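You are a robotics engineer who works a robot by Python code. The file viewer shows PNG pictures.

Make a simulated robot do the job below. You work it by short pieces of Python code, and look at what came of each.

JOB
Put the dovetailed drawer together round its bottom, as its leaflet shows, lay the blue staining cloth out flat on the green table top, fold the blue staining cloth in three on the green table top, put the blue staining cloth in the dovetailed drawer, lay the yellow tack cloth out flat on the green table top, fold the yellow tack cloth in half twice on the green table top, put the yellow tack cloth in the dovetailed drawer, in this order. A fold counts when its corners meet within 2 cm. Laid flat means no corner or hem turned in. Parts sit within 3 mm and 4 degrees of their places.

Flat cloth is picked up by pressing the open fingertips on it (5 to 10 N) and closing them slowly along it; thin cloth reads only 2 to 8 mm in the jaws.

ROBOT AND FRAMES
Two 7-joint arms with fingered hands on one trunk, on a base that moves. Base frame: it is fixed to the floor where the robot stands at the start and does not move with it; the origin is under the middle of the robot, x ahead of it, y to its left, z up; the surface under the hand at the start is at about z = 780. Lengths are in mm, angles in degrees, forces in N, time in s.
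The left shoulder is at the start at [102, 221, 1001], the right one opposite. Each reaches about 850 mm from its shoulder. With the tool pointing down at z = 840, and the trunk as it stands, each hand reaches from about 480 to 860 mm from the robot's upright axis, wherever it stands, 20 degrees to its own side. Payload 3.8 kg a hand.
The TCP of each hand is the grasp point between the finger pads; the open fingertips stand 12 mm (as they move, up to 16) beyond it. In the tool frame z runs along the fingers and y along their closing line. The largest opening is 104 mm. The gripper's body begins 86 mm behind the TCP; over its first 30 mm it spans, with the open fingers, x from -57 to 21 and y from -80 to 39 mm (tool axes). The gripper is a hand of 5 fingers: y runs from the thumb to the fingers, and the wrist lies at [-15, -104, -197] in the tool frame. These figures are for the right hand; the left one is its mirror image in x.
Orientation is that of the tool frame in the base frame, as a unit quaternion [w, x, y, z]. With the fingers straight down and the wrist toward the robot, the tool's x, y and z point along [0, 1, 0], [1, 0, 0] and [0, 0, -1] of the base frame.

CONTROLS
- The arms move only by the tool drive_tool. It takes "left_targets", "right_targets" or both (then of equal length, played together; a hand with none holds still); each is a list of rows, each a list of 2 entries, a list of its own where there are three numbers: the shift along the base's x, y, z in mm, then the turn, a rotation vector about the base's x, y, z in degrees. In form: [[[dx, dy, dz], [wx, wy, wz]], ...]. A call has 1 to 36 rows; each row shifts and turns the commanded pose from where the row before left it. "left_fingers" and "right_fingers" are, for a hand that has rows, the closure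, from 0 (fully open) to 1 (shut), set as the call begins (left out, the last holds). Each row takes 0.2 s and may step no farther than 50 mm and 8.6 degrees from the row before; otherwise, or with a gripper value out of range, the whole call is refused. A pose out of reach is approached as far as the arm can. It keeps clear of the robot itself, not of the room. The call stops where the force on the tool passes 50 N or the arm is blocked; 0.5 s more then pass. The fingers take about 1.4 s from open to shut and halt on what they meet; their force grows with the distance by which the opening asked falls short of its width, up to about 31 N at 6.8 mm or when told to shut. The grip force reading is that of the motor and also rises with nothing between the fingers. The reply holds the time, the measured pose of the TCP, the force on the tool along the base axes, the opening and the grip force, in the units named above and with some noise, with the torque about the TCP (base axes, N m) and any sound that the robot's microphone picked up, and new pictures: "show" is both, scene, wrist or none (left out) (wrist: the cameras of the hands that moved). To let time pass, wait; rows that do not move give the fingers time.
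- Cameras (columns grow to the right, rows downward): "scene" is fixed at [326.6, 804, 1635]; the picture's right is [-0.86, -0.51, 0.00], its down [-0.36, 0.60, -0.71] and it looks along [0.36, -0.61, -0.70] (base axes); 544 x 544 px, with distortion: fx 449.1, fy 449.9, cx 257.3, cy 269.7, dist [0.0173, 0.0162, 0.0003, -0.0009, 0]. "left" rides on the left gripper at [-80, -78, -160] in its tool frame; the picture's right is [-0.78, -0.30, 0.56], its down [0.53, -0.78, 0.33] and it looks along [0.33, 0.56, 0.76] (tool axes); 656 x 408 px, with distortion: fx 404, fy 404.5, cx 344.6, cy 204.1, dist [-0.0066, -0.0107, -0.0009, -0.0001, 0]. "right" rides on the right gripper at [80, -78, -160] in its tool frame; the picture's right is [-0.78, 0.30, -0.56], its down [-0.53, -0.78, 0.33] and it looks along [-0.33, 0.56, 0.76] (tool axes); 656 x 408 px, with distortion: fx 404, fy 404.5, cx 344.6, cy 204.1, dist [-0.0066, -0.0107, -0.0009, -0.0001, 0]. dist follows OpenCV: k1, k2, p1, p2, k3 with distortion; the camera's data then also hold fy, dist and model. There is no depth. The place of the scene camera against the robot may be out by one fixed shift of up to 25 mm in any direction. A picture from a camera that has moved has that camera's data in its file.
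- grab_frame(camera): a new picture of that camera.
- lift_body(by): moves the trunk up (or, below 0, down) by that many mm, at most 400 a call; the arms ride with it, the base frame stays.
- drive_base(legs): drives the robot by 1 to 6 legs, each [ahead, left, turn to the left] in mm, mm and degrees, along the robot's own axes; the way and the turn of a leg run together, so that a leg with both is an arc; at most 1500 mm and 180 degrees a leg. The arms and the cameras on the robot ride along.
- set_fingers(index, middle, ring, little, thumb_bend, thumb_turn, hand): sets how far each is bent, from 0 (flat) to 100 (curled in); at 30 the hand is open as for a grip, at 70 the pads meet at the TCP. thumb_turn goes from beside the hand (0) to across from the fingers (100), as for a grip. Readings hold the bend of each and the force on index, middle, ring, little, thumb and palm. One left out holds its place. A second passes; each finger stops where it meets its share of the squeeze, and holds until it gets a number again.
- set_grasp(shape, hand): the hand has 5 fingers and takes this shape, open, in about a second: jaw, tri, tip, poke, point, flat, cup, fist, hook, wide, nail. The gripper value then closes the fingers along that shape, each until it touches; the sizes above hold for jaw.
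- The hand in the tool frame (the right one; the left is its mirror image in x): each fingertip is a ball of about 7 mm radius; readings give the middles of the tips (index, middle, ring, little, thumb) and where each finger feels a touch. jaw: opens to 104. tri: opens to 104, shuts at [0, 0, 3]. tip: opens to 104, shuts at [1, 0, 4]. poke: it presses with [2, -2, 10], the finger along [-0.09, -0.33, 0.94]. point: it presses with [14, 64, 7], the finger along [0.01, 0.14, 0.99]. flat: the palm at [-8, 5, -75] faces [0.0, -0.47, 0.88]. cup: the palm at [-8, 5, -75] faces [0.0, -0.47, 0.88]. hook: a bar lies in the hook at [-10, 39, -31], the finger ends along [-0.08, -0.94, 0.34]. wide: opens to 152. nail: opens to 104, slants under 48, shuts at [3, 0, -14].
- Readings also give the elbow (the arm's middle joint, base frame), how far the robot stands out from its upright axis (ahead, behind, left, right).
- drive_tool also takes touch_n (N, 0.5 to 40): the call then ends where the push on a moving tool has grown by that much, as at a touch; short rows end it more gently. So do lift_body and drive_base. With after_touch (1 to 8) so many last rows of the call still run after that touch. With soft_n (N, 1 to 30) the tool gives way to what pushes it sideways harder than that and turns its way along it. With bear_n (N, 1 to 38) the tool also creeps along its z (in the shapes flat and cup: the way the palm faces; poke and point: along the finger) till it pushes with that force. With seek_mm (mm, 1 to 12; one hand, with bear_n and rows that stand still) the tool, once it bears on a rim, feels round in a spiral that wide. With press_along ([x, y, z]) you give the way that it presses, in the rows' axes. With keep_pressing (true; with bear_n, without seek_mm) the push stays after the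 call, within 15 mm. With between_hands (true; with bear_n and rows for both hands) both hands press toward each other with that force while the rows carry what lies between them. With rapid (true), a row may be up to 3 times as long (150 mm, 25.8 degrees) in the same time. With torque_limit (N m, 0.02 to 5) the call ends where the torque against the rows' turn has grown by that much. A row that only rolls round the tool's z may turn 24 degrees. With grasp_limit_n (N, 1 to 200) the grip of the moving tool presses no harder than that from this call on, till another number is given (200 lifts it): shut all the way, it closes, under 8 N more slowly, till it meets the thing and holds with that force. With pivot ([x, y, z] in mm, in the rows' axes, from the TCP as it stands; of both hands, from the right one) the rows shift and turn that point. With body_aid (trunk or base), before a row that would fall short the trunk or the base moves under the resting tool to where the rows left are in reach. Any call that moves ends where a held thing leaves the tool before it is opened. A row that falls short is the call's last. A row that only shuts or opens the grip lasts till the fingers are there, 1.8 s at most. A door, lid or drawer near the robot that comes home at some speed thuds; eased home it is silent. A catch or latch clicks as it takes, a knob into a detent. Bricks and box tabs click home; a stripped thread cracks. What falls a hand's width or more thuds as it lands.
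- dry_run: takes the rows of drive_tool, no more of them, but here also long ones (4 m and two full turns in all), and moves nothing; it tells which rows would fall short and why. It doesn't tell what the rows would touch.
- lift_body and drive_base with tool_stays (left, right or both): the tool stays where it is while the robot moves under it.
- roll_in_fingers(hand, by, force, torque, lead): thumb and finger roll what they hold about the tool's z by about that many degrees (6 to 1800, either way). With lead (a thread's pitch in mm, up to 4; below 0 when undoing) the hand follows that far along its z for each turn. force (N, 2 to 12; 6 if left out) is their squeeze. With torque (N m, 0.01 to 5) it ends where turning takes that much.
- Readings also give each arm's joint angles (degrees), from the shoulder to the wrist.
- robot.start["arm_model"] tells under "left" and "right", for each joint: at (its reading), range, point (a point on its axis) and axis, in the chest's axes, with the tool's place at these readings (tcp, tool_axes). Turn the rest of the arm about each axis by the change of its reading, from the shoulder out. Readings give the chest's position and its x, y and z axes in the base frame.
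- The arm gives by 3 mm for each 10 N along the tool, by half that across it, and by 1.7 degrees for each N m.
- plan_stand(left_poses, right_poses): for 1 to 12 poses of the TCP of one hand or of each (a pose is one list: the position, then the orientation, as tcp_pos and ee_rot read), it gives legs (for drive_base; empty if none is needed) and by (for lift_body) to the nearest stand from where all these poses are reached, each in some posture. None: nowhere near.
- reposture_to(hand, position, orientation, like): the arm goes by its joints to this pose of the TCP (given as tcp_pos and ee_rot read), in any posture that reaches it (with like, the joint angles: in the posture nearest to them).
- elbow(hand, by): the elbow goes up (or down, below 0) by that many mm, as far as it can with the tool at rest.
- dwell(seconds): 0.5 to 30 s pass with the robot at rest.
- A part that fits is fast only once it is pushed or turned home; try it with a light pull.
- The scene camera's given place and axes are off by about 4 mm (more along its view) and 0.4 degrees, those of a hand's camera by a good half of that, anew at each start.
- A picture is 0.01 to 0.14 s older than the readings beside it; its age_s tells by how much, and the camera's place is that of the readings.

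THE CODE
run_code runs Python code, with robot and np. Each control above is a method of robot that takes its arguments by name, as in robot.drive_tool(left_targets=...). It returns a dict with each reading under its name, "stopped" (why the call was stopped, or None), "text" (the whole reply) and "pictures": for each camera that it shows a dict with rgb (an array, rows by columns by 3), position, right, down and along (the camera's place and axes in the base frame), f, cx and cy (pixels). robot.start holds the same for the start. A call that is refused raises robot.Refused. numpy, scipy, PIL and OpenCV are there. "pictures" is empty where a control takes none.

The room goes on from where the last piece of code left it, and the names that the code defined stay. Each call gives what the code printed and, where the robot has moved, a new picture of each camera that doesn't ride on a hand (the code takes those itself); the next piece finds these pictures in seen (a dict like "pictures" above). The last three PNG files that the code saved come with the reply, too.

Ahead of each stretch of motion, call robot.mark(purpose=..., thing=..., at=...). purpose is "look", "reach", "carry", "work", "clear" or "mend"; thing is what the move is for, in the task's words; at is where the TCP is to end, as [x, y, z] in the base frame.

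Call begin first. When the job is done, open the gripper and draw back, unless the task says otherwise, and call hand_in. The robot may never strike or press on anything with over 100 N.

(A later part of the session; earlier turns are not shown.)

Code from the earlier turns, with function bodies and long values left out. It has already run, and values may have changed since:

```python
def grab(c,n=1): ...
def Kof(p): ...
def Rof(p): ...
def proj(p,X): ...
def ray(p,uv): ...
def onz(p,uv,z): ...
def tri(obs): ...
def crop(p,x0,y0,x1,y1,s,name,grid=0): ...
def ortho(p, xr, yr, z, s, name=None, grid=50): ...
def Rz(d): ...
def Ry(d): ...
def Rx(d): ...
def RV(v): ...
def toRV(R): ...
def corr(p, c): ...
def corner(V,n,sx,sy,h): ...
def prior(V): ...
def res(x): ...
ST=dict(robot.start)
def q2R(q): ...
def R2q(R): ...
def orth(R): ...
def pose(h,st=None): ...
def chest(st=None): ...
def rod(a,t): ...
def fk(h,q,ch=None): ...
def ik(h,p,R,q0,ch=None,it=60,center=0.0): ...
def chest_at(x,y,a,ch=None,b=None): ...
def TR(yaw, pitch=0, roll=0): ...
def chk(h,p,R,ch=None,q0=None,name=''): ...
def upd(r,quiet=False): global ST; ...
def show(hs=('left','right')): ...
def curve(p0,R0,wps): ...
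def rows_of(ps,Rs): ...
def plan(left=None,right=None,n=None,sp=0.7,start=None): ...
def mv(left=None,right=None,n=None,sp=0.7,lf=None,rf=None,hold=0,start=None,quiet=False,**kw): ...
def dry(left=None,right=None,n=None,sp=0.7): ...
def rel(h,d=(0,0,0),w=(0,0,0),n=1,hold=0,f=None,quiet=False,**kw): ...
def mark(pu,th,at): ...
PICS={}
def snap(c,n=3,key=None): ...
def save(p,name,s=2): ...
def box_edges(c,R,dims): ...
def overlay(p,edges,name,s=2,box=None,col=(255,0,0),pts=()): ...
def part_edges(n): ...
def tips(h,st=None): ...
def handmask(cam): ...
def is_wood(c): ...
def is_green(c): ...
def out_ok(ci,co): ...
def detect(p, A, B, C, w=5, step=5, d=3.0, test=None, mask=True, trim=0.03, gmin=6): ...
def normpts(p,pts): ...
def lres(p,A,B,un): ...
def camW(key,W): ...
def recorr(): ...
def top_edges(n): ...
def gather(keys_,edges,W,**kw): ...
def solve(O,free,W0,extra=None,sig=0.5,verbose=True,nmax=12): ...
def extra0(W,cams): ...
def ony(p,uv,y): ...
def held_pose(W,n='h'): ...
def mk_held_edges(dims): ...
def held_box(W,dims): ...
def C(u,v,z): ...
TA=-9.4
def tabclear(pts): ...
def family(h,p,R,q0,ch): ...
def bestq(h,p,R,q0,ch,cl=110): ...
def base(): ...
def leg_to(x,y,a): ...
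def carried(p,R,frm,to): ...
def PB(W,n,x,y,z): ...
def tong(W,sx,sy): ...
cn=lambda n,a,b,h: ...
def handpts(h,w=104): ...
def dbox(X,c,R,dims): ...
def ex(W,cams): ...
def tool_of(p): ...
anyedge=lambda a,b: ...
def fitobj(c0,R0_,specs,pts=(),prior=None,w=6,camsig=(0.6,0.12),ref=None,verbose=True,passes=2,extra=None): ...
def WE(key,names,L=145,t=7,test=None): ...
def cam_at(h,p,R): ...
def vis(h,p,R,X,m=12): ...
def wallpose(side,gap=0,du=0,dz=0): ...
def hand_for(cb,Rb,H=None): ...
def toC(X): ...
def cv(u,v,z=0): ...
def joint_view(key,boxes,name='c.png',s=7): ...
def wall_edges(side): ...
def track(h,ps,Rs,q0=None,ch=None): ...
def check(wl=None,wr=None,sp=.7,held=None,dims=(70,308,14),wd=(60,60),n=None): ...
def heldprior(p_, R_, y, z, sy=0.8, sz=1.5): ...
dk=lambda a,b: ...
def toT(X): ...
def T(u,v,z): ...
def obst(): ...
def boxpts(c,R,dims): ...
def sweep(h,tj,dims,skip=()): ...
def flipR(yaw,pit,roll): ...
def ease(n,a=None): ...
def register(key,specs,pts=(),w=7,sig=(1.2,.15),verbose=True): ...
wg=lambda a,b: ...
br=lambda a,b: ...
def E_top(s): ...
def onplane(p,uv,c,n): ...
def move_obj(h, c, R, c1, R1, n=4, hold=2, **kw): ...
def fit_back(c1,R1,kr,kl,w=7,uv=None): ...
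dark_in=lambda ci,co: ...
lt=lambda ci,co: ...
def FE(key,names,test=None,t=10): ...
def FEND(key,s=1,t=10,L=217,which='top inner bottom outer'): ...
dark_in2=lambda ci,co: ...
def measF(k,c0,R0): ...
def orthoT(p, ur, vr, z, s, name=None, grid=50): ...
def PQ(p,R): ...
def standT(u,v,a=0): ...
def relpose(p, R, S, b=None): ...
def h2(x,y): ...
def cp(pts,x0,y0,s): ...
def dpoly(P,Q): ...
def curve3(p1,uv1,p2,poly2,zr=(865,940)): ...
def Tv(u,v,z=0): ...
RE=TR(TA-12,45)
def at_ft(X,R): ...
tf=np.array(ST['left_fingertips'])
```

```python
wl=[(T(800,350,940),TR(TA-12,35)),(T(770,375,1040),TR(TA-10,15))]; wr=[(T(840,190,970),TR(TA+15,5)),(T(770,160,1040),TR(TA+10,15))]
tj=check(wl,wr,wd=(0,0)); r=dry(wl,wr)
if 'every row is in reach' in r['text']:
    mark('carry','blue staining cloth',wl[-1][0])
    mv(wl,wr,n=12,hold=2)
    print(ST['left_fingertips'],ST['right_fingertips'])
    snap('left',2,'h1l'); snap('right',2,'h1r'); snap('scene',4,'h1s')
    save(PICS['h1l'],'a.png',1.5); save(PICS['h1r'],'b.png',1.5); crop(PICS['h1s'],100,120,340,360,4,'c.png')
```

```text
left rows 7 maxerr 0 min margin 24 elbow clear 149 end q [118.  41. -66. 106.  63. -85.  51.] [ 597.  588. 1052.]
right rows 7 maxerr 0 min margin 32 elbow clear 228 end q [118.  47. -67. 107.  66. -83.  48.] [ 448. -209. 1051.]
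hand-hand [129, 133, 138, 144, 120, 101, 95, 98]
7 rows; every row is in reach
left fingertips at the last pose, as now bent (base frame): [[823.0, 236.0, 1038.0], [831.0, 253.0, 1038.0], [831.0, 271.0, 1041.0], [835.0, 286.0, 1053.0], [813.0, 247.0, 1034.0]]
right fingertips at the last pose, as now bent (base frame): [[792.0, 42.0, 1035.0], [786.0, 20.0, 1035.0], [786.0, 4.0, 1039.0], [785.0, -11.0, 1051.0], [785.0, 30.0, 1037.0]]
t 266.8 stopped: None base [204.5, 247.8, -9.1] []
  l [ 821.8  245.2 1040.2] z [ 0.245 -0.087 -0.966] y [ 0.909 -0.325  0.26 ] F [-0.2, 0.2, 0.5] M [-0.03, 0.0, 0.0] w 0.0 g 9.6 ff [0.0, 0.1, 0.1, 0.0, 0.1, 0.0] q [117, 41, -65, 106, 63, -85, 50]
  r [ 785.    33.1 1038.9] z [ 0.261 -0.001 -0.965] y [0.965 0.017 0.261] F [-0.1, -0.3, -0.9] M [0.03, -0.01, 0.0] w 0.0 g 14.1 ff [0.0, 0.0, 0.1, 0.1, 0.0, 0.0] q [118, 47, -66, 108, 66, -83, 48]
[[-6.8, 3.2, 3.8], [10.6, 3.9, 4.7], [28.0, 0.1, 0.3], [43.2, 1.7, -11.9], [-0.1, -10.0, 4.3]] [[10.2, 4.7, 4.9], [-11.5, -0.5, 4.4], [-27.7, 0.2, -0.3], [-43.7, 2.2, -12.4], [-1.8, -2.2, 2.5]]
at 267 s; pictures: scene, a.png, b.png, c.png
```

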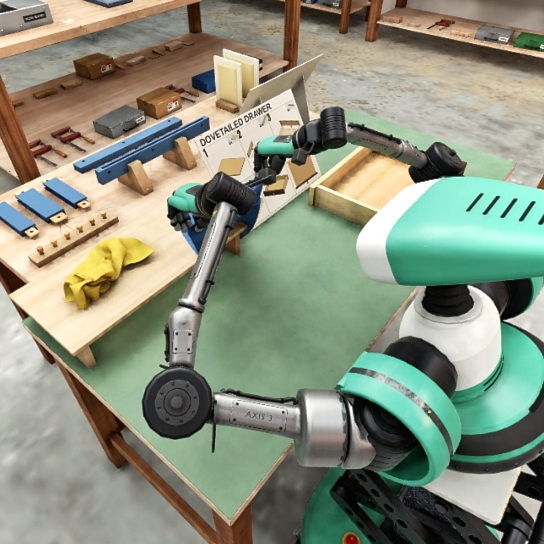

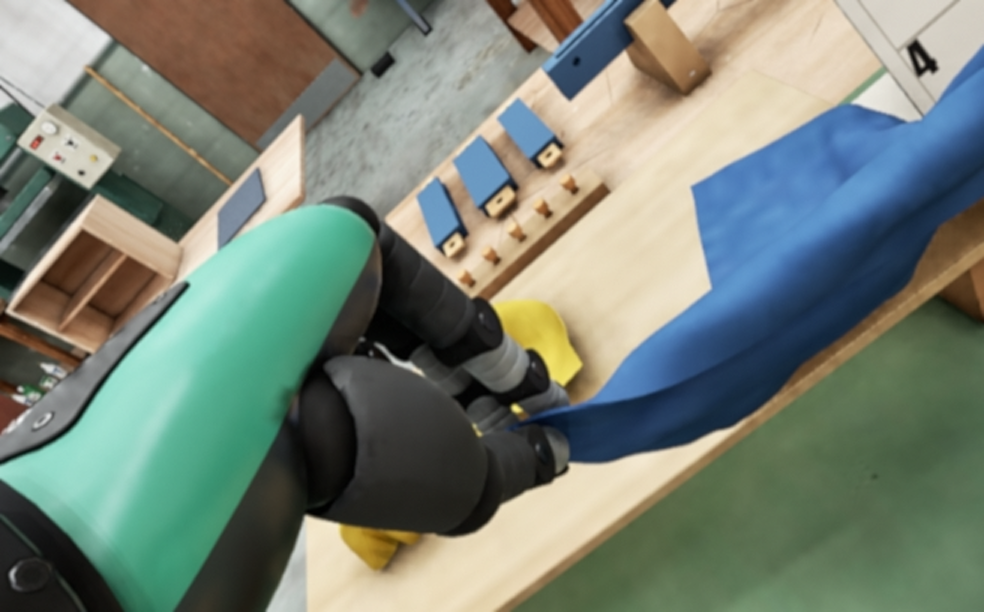

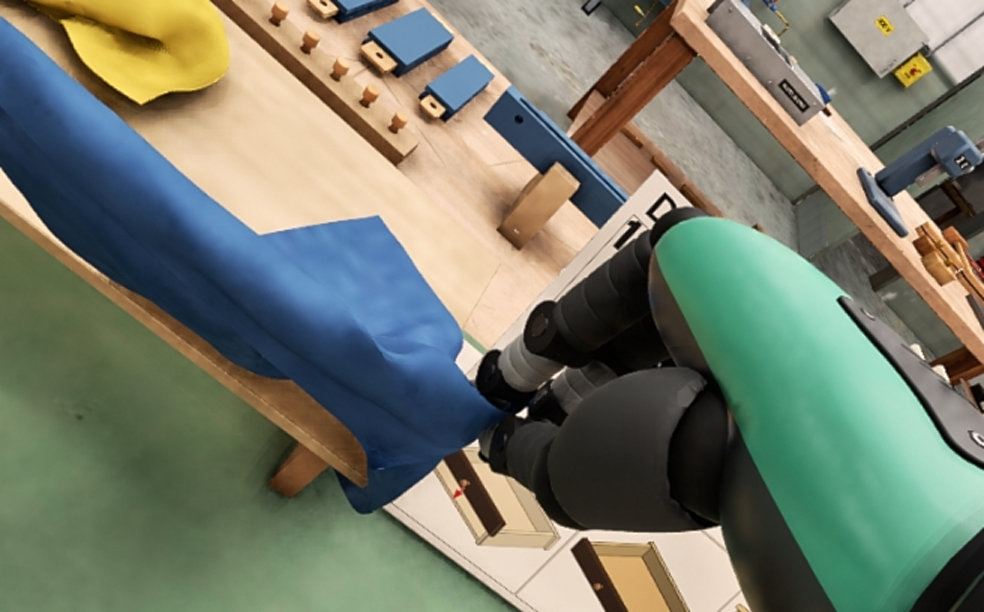

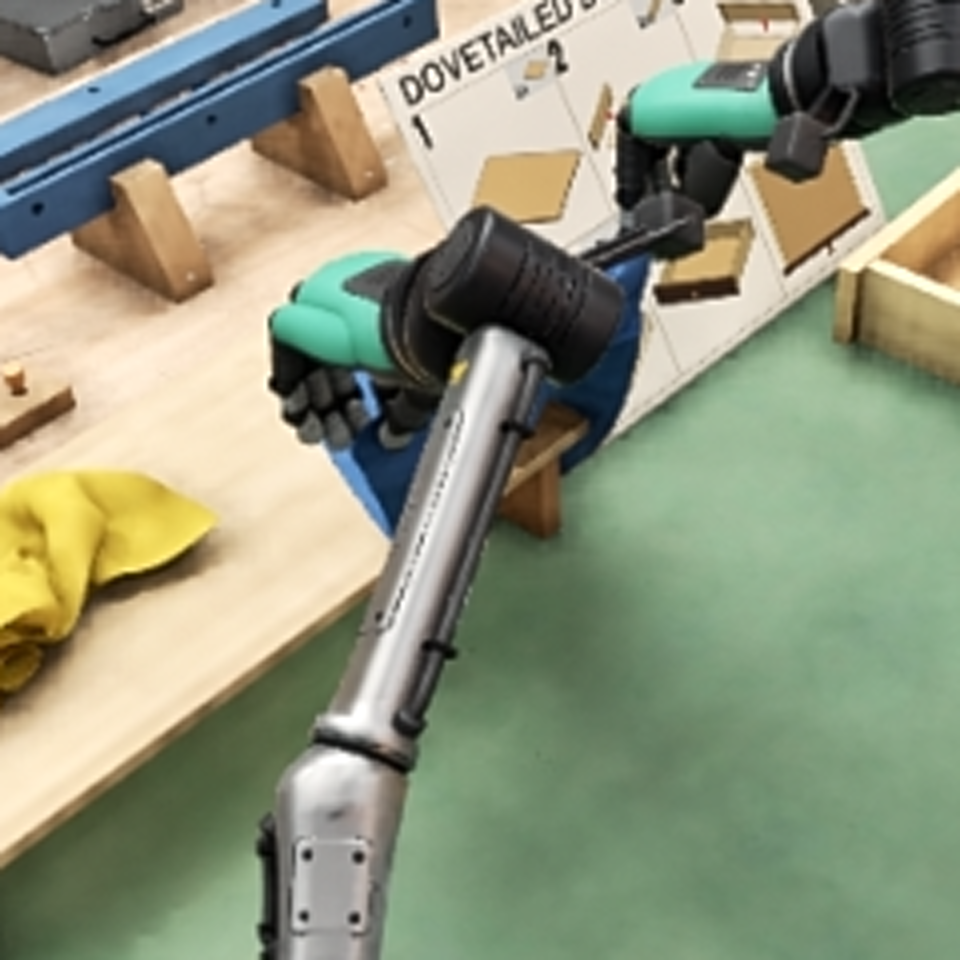

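```python
def bluemask(p):
    a=p['rgb'].astype(int); return (a[...,2]>a[...,0]+25)&(a[...,2]>a[...,1]+12)
crop(PICS['h1r'],0,0,380,360,3,'a.png',20); crop(PICS['h1l'],330,0,656,330,3,'b.png',20)
X,e=tri([(PICS['h1l'],cp((692,185),0,0,1.5)),(PICS['h1r'],cp((379,215),0,0,1.5))]); print('A',toT(X),e, np.linalg.norm(X-pose('left')[0]))
```

```text
A [[1009.93951883  252.30049577  874.89942927]] [array([0.5, 0.5]), array([ 0.5, -0.5])] 316.04573353317204
at 267 s; pictures: a.png, b.png
```

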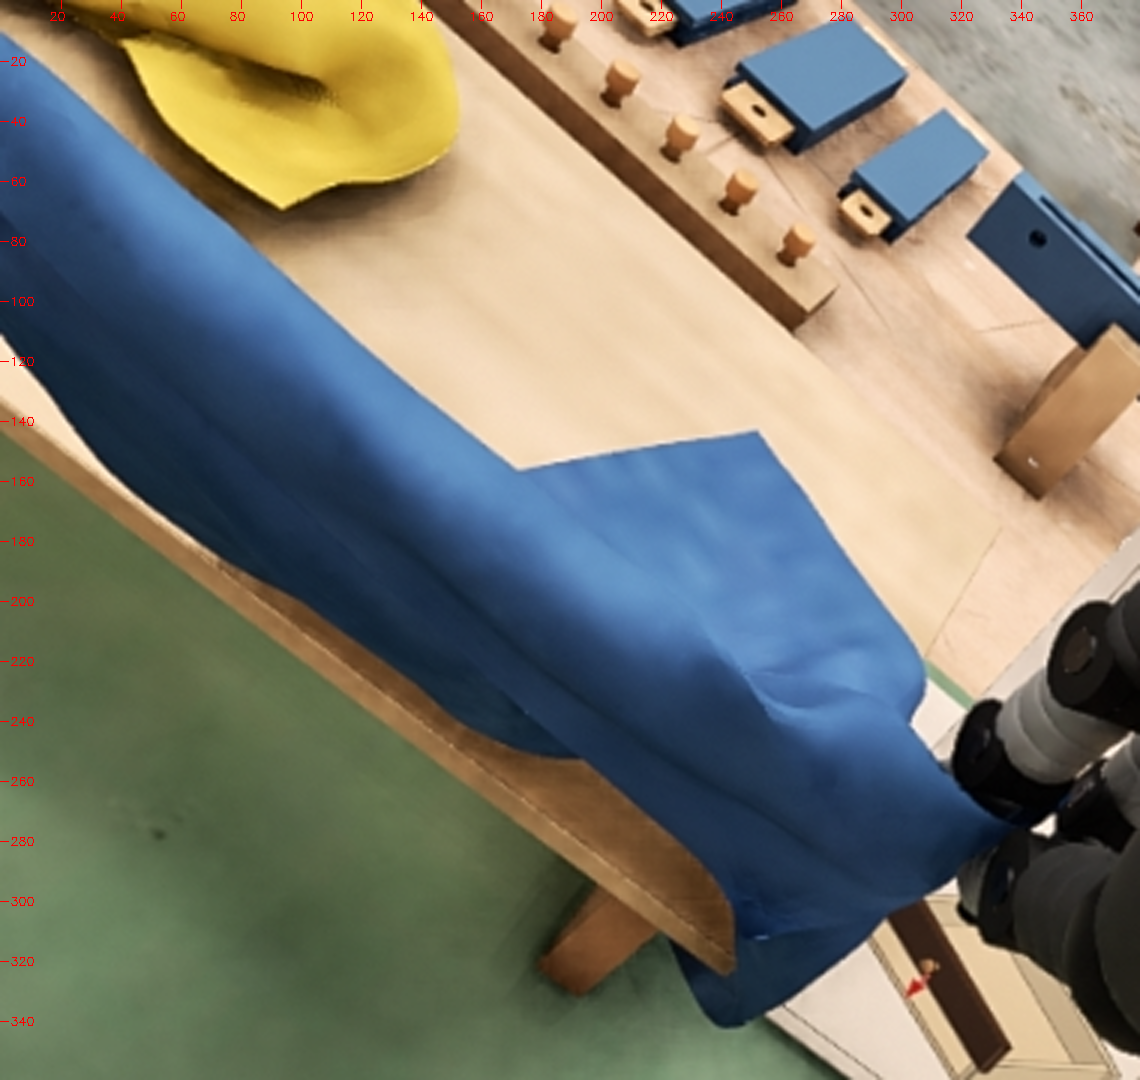

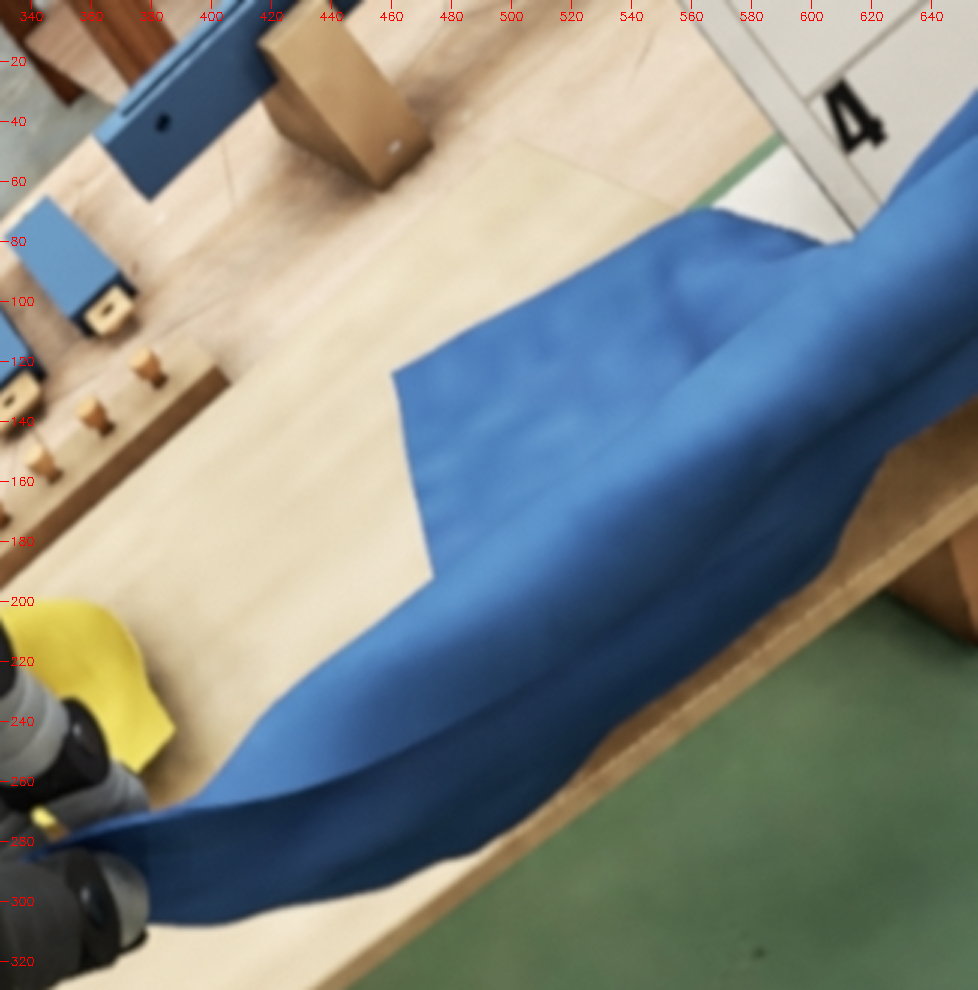

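```python
eL=cp([(130,833),(200,808),(300,790),(400,750),(500,695),(600,632),(700,565),(800,500),(885,452),(975,402)],330,0,3)
eR=cp([(0,210),(100,320),(200,430),(300,525),(400,612),(520,705),(585,760),(660,830),(722,885),(738,925)],0,0,3)
c3=curve3(PICS['h1l'],eL,PICS['h1r'],eR,zr=(880,1060)); print(c3)
print(toT(pose('left')[0]),toT(pose('right')[0]))
for z in (900,930,960,990,1020): print(z,[toT(onz(PICS['h1r'],u,z))[0].round(0).tolist() for u in cp([(585,760),(722,885),(745,938),(890,915)],0,0,3)])
```

```text
[[ 860.4  403.3  935.5   43.9]
 [ 820.9  373.2  971.    35.1]
 [ 785.8  347.8  998.    17.8]
 [ 760.3  327.6 1022.5    7.6]
 [ 742.   312.3 1042.5    2.2]
 [ 730.4  300.4 1056.     0. ]
 [ 726.7  289.1 1059.5    2.2]
 [ 725.5  277.9 1059.5    4.9]
 [ 723.8  269.5 1059.5    4.4]
 [ 722.   260.9 1059.5    2.1]]
[[ 770.71747647  376.1287698  1040.2       ]] [[ 769.05305751  160.86641891 1038.9       ]]
900 [[830.0, 220.0, 900.0], [825.0, 172.0, 900.0], [817.0, 160.0, 900.0], [851.0, 127.0, 900.0]]
930 [[809.0, 220.0, 930.0], [805.0, 177.0, 930.0], [798.0, 166.0, 930.0], [828.0, 137.0, 930.0]]
960 [[788.0, 220.0, 960.0], [785.0, 183.0, 960.0], [778.0, 173.0, 960.0], [805.0, 147.0, 960.0]]
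990 [[768.0, 220.0, 990.0], [765.0, 188.0, 990.0], [759.0, 179.0, 990.0], [782.0, 157.0, 990.0]]
1020 [[747.0, 220.0, 1020.0], [744.0, 193.0, 1020.0], [740.0, 186.0, 1020.0], [759.0, 168.0, 1020.0]]
at 267 s; pictures: none, as the robot has not moved
```

```python
wl=[(T(790,400,1120),TR(TA-10,22)),(T(780,440,1215),TR(TA-10,30))]; wr=[(T(790,165,1120),TR(TA+10,22)),(T(780,180,1215),TR(TA+10,30))]
tj=check(wl,wr,wd=(0,0)); r=dry(wl,wr)
if 'every row is in reach' in r['text']:
    mark('carry','blue staining cloth',wl[-1][0])
    mv(wl,wr,n=12,hold=4)
    snap('left',2,'h2l'); snap('right',2,'h2r'); snap('scene',4,'h2s')
    save(PICS['h2l'],'a.png',1.5); save(PICS['h2r'],'b.png',1.5); crop(PICS['h2s'],80,60,340,360,3,'c.png',20)
```

```text
left rows 7 maxerr 0 min margin 30 elbow clear 241 end q [129.  42. -57.  93.  65. -84.  37.] [ 581.  596. 1098.]
right rows 7 maxerr 0 min margin 31 elbow clear 242 end q [132.  36. -61.  92.  63. -84.  42.] [ 468. -168. 1115.]
hand-hand [99, 102, 111, 121, 131, 141, 150, 154]
7 rows; every row is in reach
left fingertips at the last pose, as now bent (base frame): [[843.0, 298.0, 1213.0], [850.0, 315.0, 1214.0], [851.0, 333.0, 1215.0], [851.0, 348.0, 1227.0], [835.0, 308.0, 1207.0]]
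right fingertips at the last pose, as now bent (base frame): [[806.0, 59.0, 1214.0], [801.0, 37.0, 1211.0], [800.0, 21.0, 1215.0], [796.0, 6.0, 1227.0], [799.0, 47.0, 1213.0]]
t 270.4 stopped: None base [204.5, 247.8, -9.1] []
  l [ 841.6  303.5 1215.3] z [ 0.467 -0.172 -0.867] y [ 0.819 -0.287  0.497] F [-1.1, -8.5, -0.1] M [-0.1, 0.01, 0.0] w 0.0 g 9.9 ff [0.1, 0.0, 0.0, 0.1, 0.0, 0.1] q [129, 42, -57, 93, 65, -83, 37]
  r [ 800.6   53.9 1216. ] z [ 0.503  0.009 -0.864] y [0.864 0.011 0.503] F [0.4, 9.2, 0.2] M [0.03, 0.01, -0.01] w 0.0 g 14.0 ff [0.0, 0.1, 0.1, 0.1, 0.1, 0.0] q [133, 36, -62, 91, 63, -84, 43]
at 273 s; pictures: scene, a.png, b.png, c.png
```

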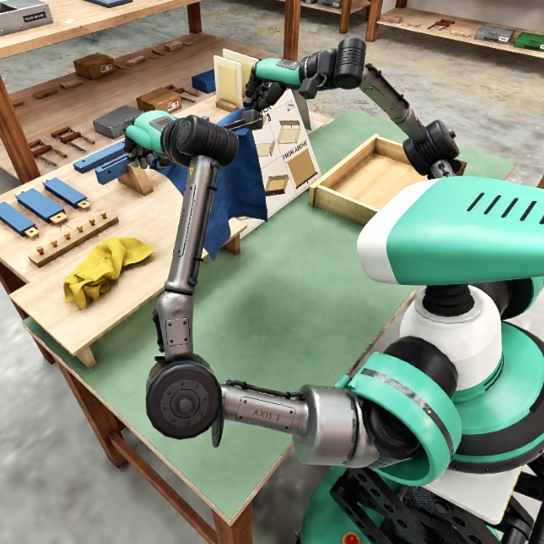

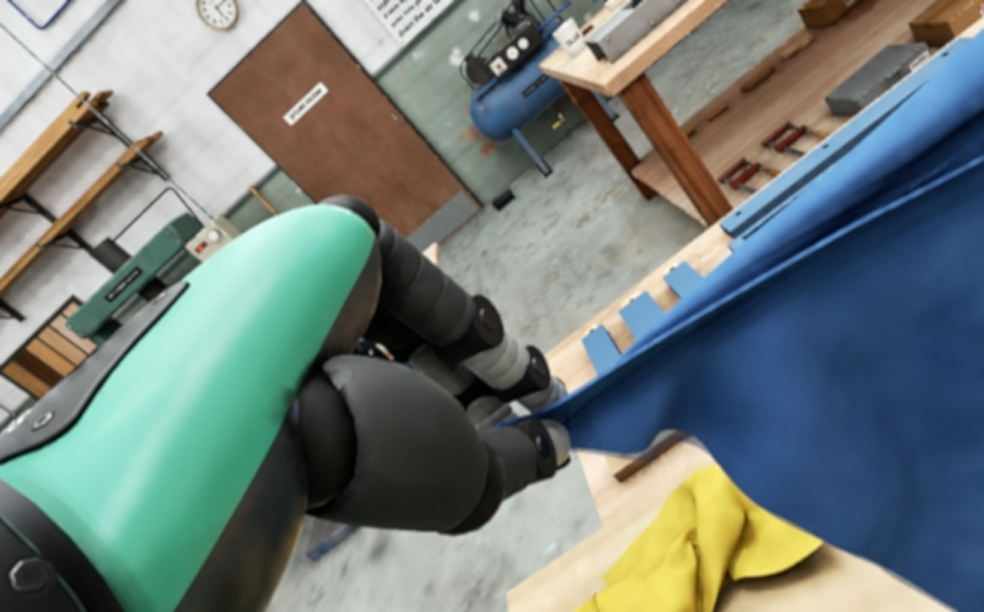

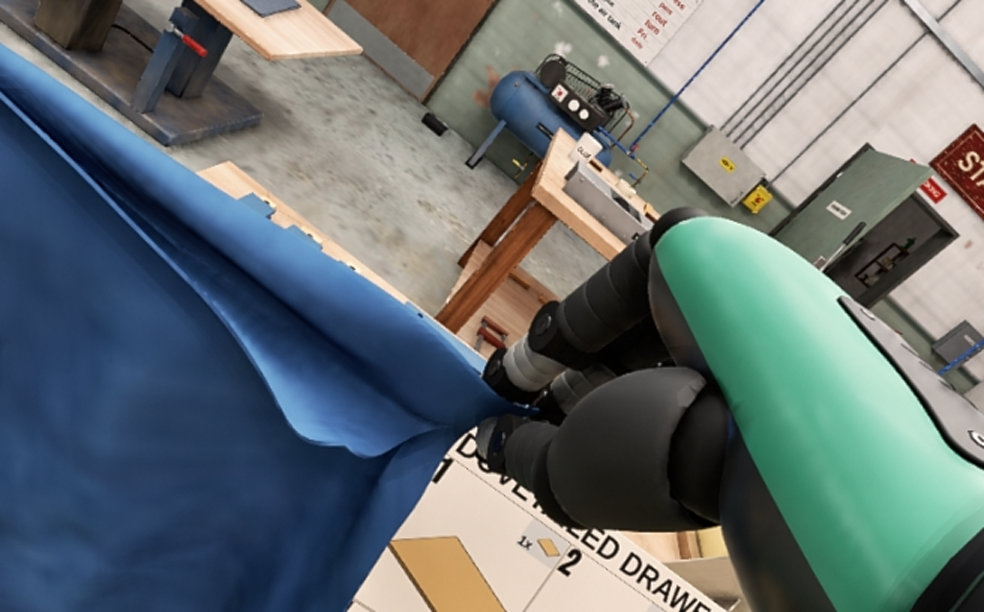

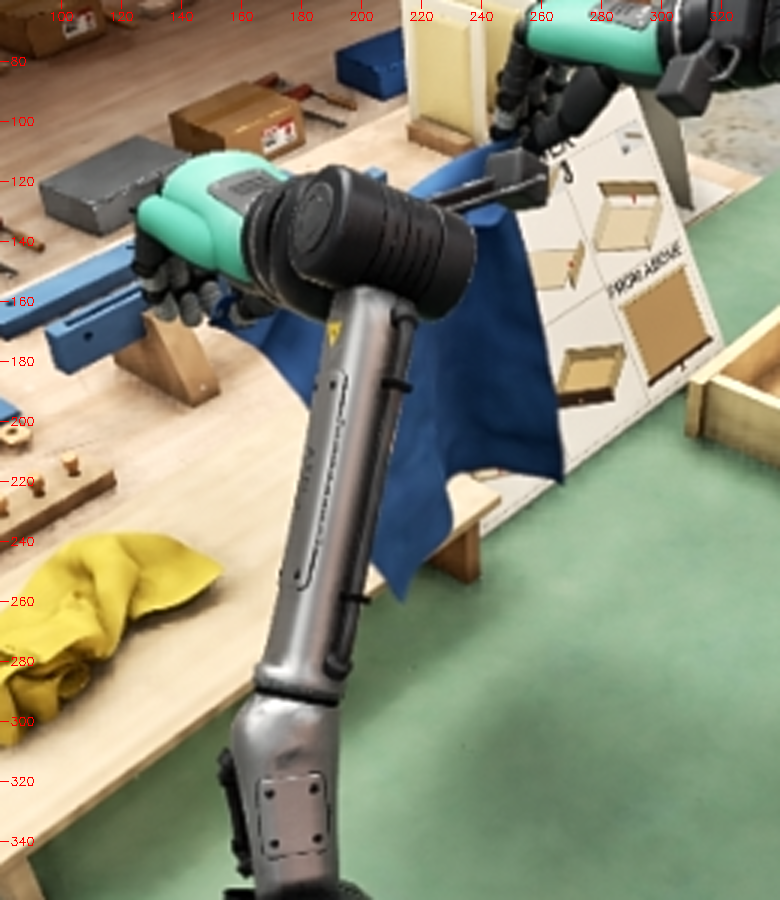

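```python
def onu(p,uv,u):
    d=ray(p,uv)[0]; n=Tv(1,0,0); return p['position']+d*((T(u,0,0)-p['position'])@n)/(d@n)
for uu in (760,785,810):
    print(uu,[toT(onu(PICS['h2s'],uv,uu))[0].round(0).tolist() for uv in [(213.3,260),(267.3,221),(228,217.5),(252,129),(160,172)]])
print(toT(pose('left')[0]),toT(pose('right')[0]))
crop(PICS['h2r'],100,150,400,408,4,'a.png',20); crop(PICS['h2s'],190,90,290,270,6,'b.png',10)
```

```text
760 [[760.0, 348.0, 923.0], [760.0, 152.0, 918.0], [760.0, 292.0, 1012.0], [760.0, 206.0, 1188.0], [760.0, 450.0, 1204.0]]
785 [[785.0, 325.0, 892.0], [785.0, 120.0, 886.0], [785.0, 267.0, 985.0], [785.0, 177.0, 1169.0], [785.0, 432.0, 1186.0]]
810 [[810.0, 303.0, 861.0], [810.0, 89.0, 855.0], [810.0, 241.0, 958.0], [810.0, 148.0, 1149.0], [810.0, 414.0, 1167.0]]
[[ 780.72970167  436.87978087 1215.3       ]] [[ 781.04640322  183.93500488 1216.        ]]
at 273 s; pictures: a.png, b.png
```

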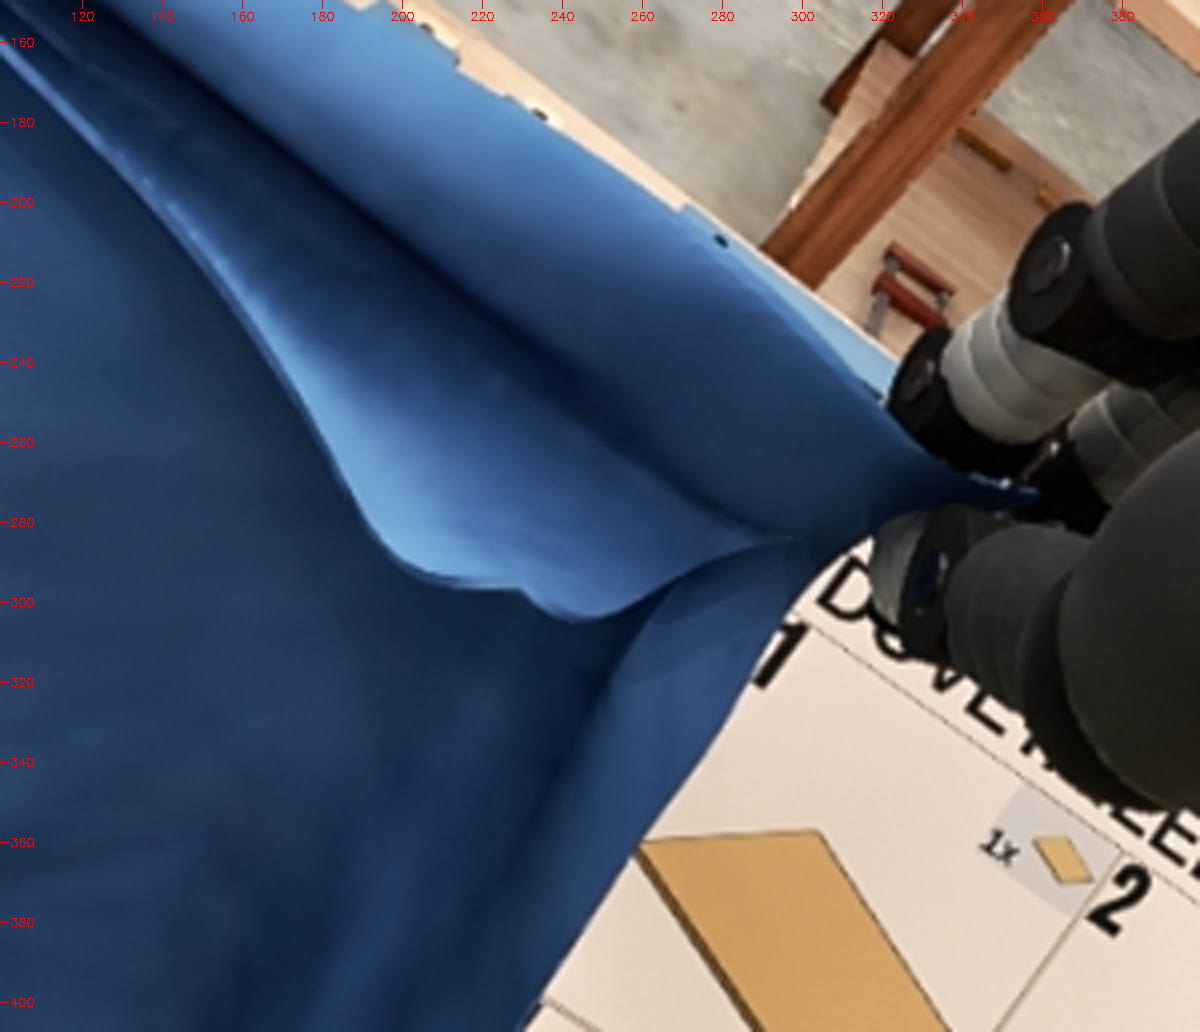

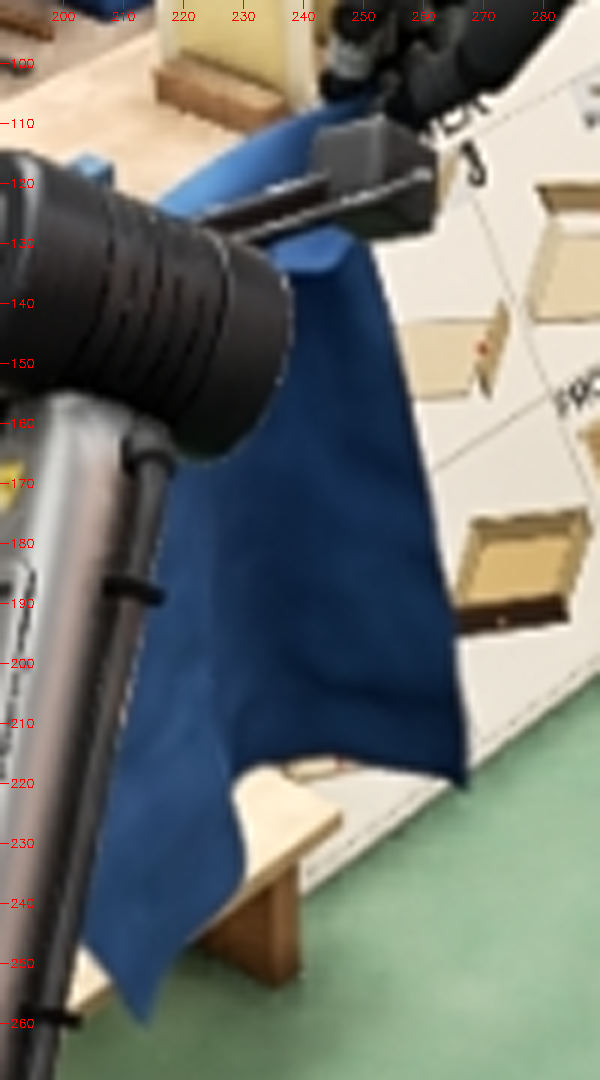

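```python
S2=standT(-10,290); ch2=chest_at(*S2)
for u,z,pit in [(800,1215,30),(800,1130,30),(700,1040,25),(600,930,20),(470,803,20),(440,803,20),(440,803,10),(820,795,0),(780,795,0)]:
    ql=ik('left',T(u,430,z),TR(TA-8,pit),ST['left_joint angles'],ch2); qr=ik('right',T(u,188,z),TR(TA+8,pit),ST['right_joint angles'],ch2)
    print(u,z,pit,ql[0].round(0),round(ql[1]),round(ql[3]),round(tabclear(ql[4])),qr[0].round(0),round(qr[1]),round(qr[3]))
```

```text
800 1215 30 [135.   8. -62.  25.  62. -61.   9.] 0 23 335 [138.   0. -64.  16.  63. -58.   9.] 0 14
800 1130 30 [122.  23. -65.  55.  56. -60.  25.] 0 46 292 [124.  18. -69.  53.  56. -59.  29.] 0 41
700 1040 25 [113.  43. -66.  94.  53. -69.  43.] 0 46 255 [116.  38. -71.  93.  52. -70.  48.] 0 45
600 930 20 [103.  57. -69. 122.  48. -72.  58.] 0 22 240 [107.  51. -74. 120.  46. -75.  63.] 0 24
470 803 20 [ 74.  67. -67. 144.  24. -73.  71.] 24 0 179 [ 85.  59. -79. 144.  21. -81.  78.] 14 0
440 803 20 [ 67.  63. -59. 144.  24. -78.  68.] 48 0 180 [ 72.  53. -67. 144.  18. -88.  72.] 37 0
440 803 10 [ 79.  65. -64. 144.  40. -81.  67.] 25 0 205 [ 88.  57. -75. 144.  37. -87.  75.] 15 0
820 795 0 [106.  -0. -71.   9.  70. -53.   1.] 2 7 211 [106.   2. -79.  19.  72. -54.  11.] 11 17
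780 795 0 [101.  21. -75.  51.  63. -60.  23.] 0 44 191 [103.  16. -78.  48.  63. -60.  26.] 0 39
at 273 s; pictures: none, as the robot has not moved
```

```python
wl=[(T(790,440,1155),TR(TA-10,30))]; wr=[(T(790,197,1155),TR(TA+10,30))]
mark('carry','blue staining cloth',wl[-1][0])
mv(wl,wr,n=5,hold=0)
S2=standT(-30,318); lg=leg_to(*S2); print(lg)
upd(robot.drive_base(legs=[lg],tool_stays='both')); print(toT(np.r_[base()[:2],0]))
snap('left',2,'h3l'); snap('right',2,'h3r'); snap('scene',4,'h3s')
save(PICS['h3l'],'a.png',1.5); save(PICS['h3r'],'b.png',1.5); crop(PICS['h3s'],120,80,340,360,4,'c.png',20)
```

```text
t 274.1 stopped: None base [204.5, 247.8, -9.1] []
  l [ 851.8  306.2 1155.5] z [ 0.472 -0.165 -0.866] y [ 0.817 -0.286  0.5  ] F [0.4, -4.5, -0.7] M [-0.07, -0.04, 0.03] w 0.0 g 10.1 ff [0.1, 0.0, 0.0, 0.1, 0.0, 0.0] q [122, 48, -58, 102, 61, -79, 41]
  r [ 809.4   64.1 1156. ] z [ 0.505  0.008 -0.863] y [0.863 0.008 0.505] F [1.0, 3.7, -0.4] M [0.02, -0.01, -0.01] w 0.0 g 14.2 ff [0.1, 0.1, 0.0, 0.0, 0.0, 0.1] q [126, 39, -64, 100, 58, -80, 49]
[-191.2, 40.6, -0.3]
t 278.9 stopped: None base [19.6, 324.1, -9.4] []
  l [ 847.6  306.7 1153.7] z [ 0.468 -0.166 -0.868] y [ 0.819 -0.286  0.497] F [-0.6, -4.0, 0.1] M [-0.02, 0.0, -0.01] w 0.0 g 9.7 ff [0.0, 0.0, 0.0, 0.0, 0.0, 0.0] q [124, 14, -61, 42, 57, -59, 17]
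  r [ 807.7   62.6 1154.6] z [ 0.5    0.007 -0.866] y [0.866 0.003 0.5  ] F [0.9, 4.6, 0.0] M [0.04, -0.04, 0.03] w 0.0 g 13.8 ff [0.1, 0.0, 0.0, 0.0, 0.1, 0.0] q [125, 15, -63, 42, 59, -58, 16]
[[-33.59713    322.94922644   0.        ]]
at 281 s; pictures: scene, a.png, b.png, c.png
```

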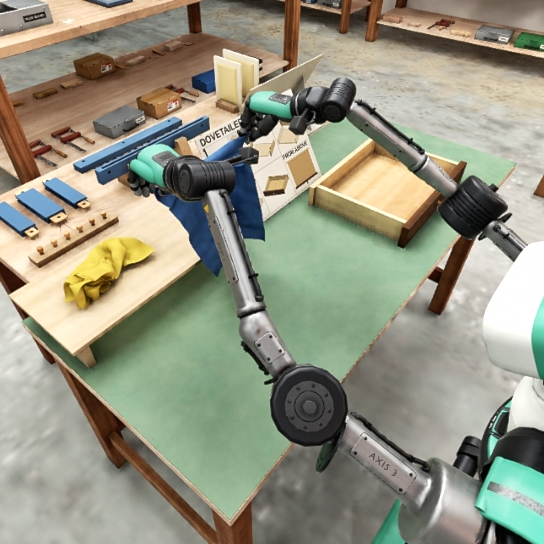

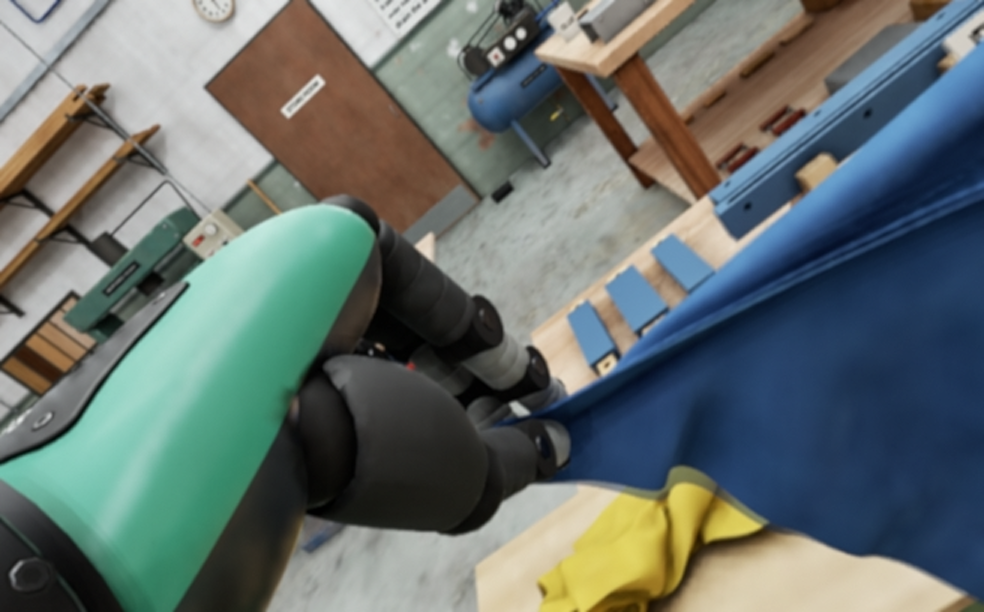

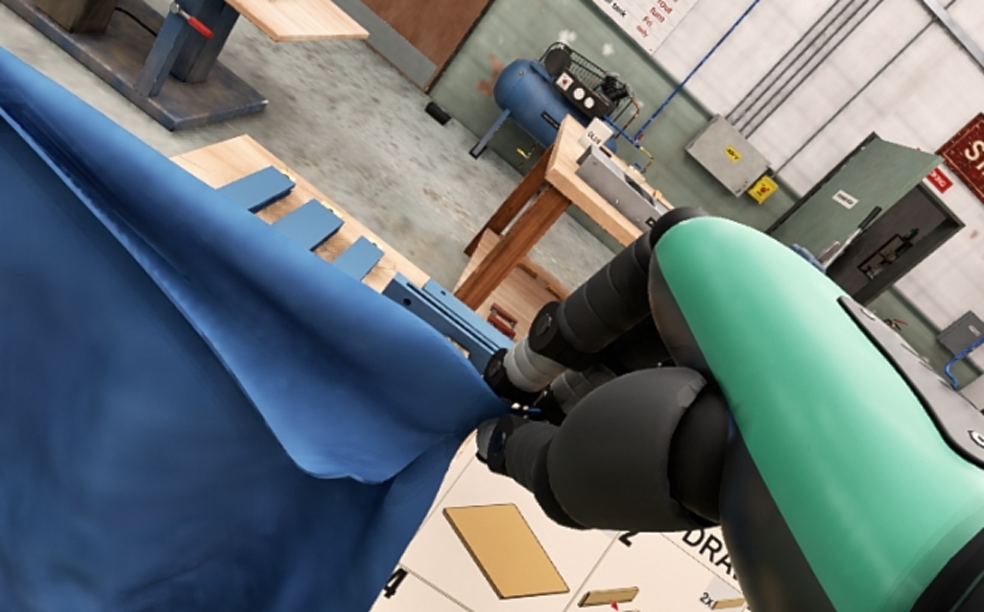

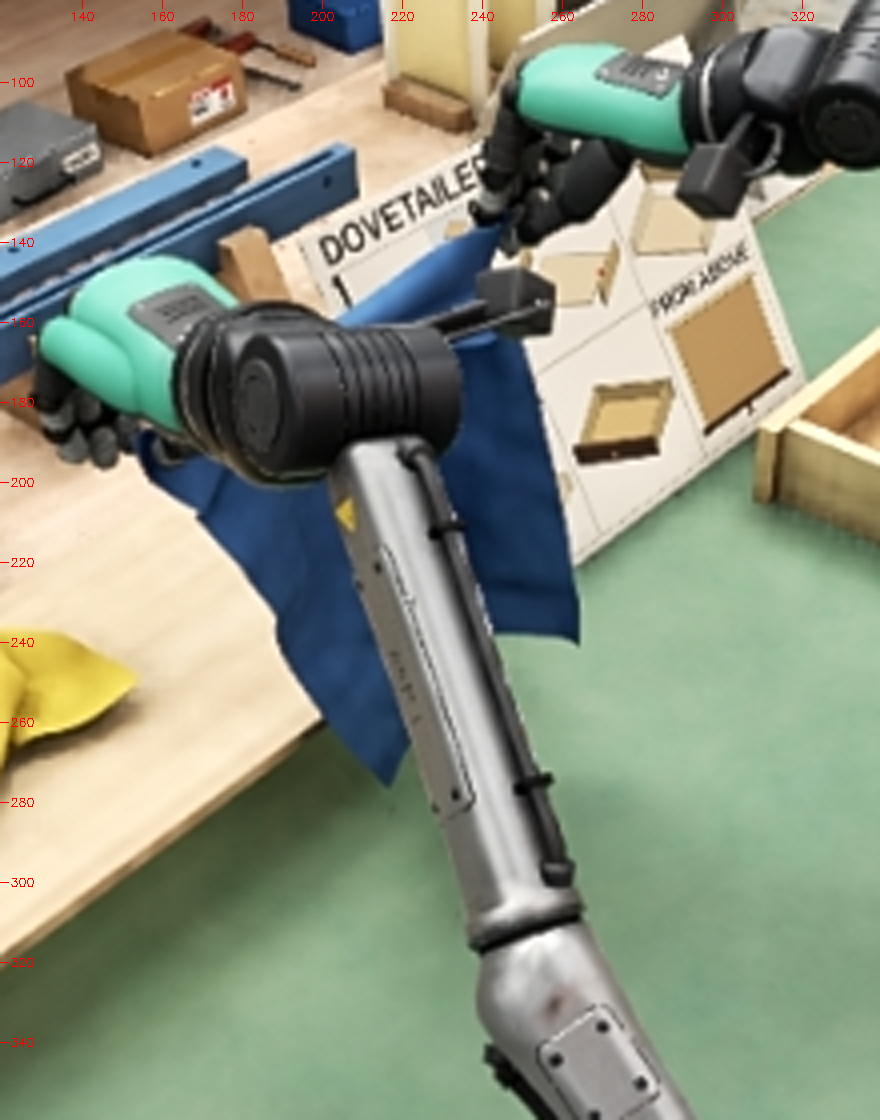

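```python
def both(u,z,pit,vl=443,vr=202,du=0,yl=-10,yr=10): return (T(u-du/2,vl,z),TR(TA+yl,pit)),(T(u+du/2,vr,z),TR(TA+yr,pit))
W=[both(784,1115,29),both(748,1055,26,du=8),both(615,935,18,du=22)]
wl=[w[0] for w in W]; wr=[w[1] for w in W]
tj=check(wl,wr,wd=(0,0)); r=dry(wl,wr)
if 'every row is in reach' in r['text']:
    mark('work','blue staining cloth',wl[-1][0])
    mv(wl,wr,n=16,hold=1)
    snap('left',2,'h4l'); snap('right',2,'h4r'); snap('scene',4,'h4s')
    save(PICS['h4l'],'a.png',1.5); save(PICS['h4r'],'b.png',1.5); crop(PICS['h4s'],150,160,390,400,4,'c.png',20)
```

```text
left rows 11 maxerr 0 min margin 31 elbow clear 235 end q [100.  49. -66. 113.  48. -73.  52.] [398. 693. 987.]
right rows 11 maxerr 0 min margin 37 elbow clear 237 end q [102.  48. -69. 107.  50. -70.  51.] [ 265. -140.  995.]
hand-hand [141, 138, 135, 133, 133, 132, 131, 131, 130, 129, 129, 128]
11 rows; every row is in reach
left fingertips at the last pose, as now bent (base frame): [[671.0, 328.0, 933.0], [676.0, 346.0, 934.0], [677.0, 364.0, 937.0], [681.0, 379.0, 949.0], [661.0, 338.0, 931.0]]
right fingertips at the last pose, as now bent (base frame): [[660.0, 105.0, 932.0], [650.0, 86.0, 931.0], [651.0, 70.0, 935.0], [650.0, 55.0, 947.0], [649.0, 97.0, 931.0]]
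t 287.5 stopped: None base [19.6, 324.1, -9.4] []
  l [669.2 337.9 936.4] z [ 0.292 -0.105 -0.951] y [ 0.898 -0.312  0.311] F [-1.6, -2.1, 0.2] M [-0.05, 0.0, 0.03] w 0.0 g 10.0 ff [0.1, 0.0, 0.1, 0.1, 0.1, 0.0] q [99, 49, -66, 112, 48, -73, 52]
  r [649.8  97.  935.5] z [ 0.314  0.006 -0.949] y [0.949 0.008 0.314] F [0.7, 1.7, 0.0] M [0.01, 0.02, -0.04] w 0.0 g 14.1 ff [0.1, 0.1, 0.1, 0.0, 0.0, 0.0] q [102, 47, -69, 108, 49, -70, 51]
at 288 s; pictures: scene, a.png, b.png, c.png
```

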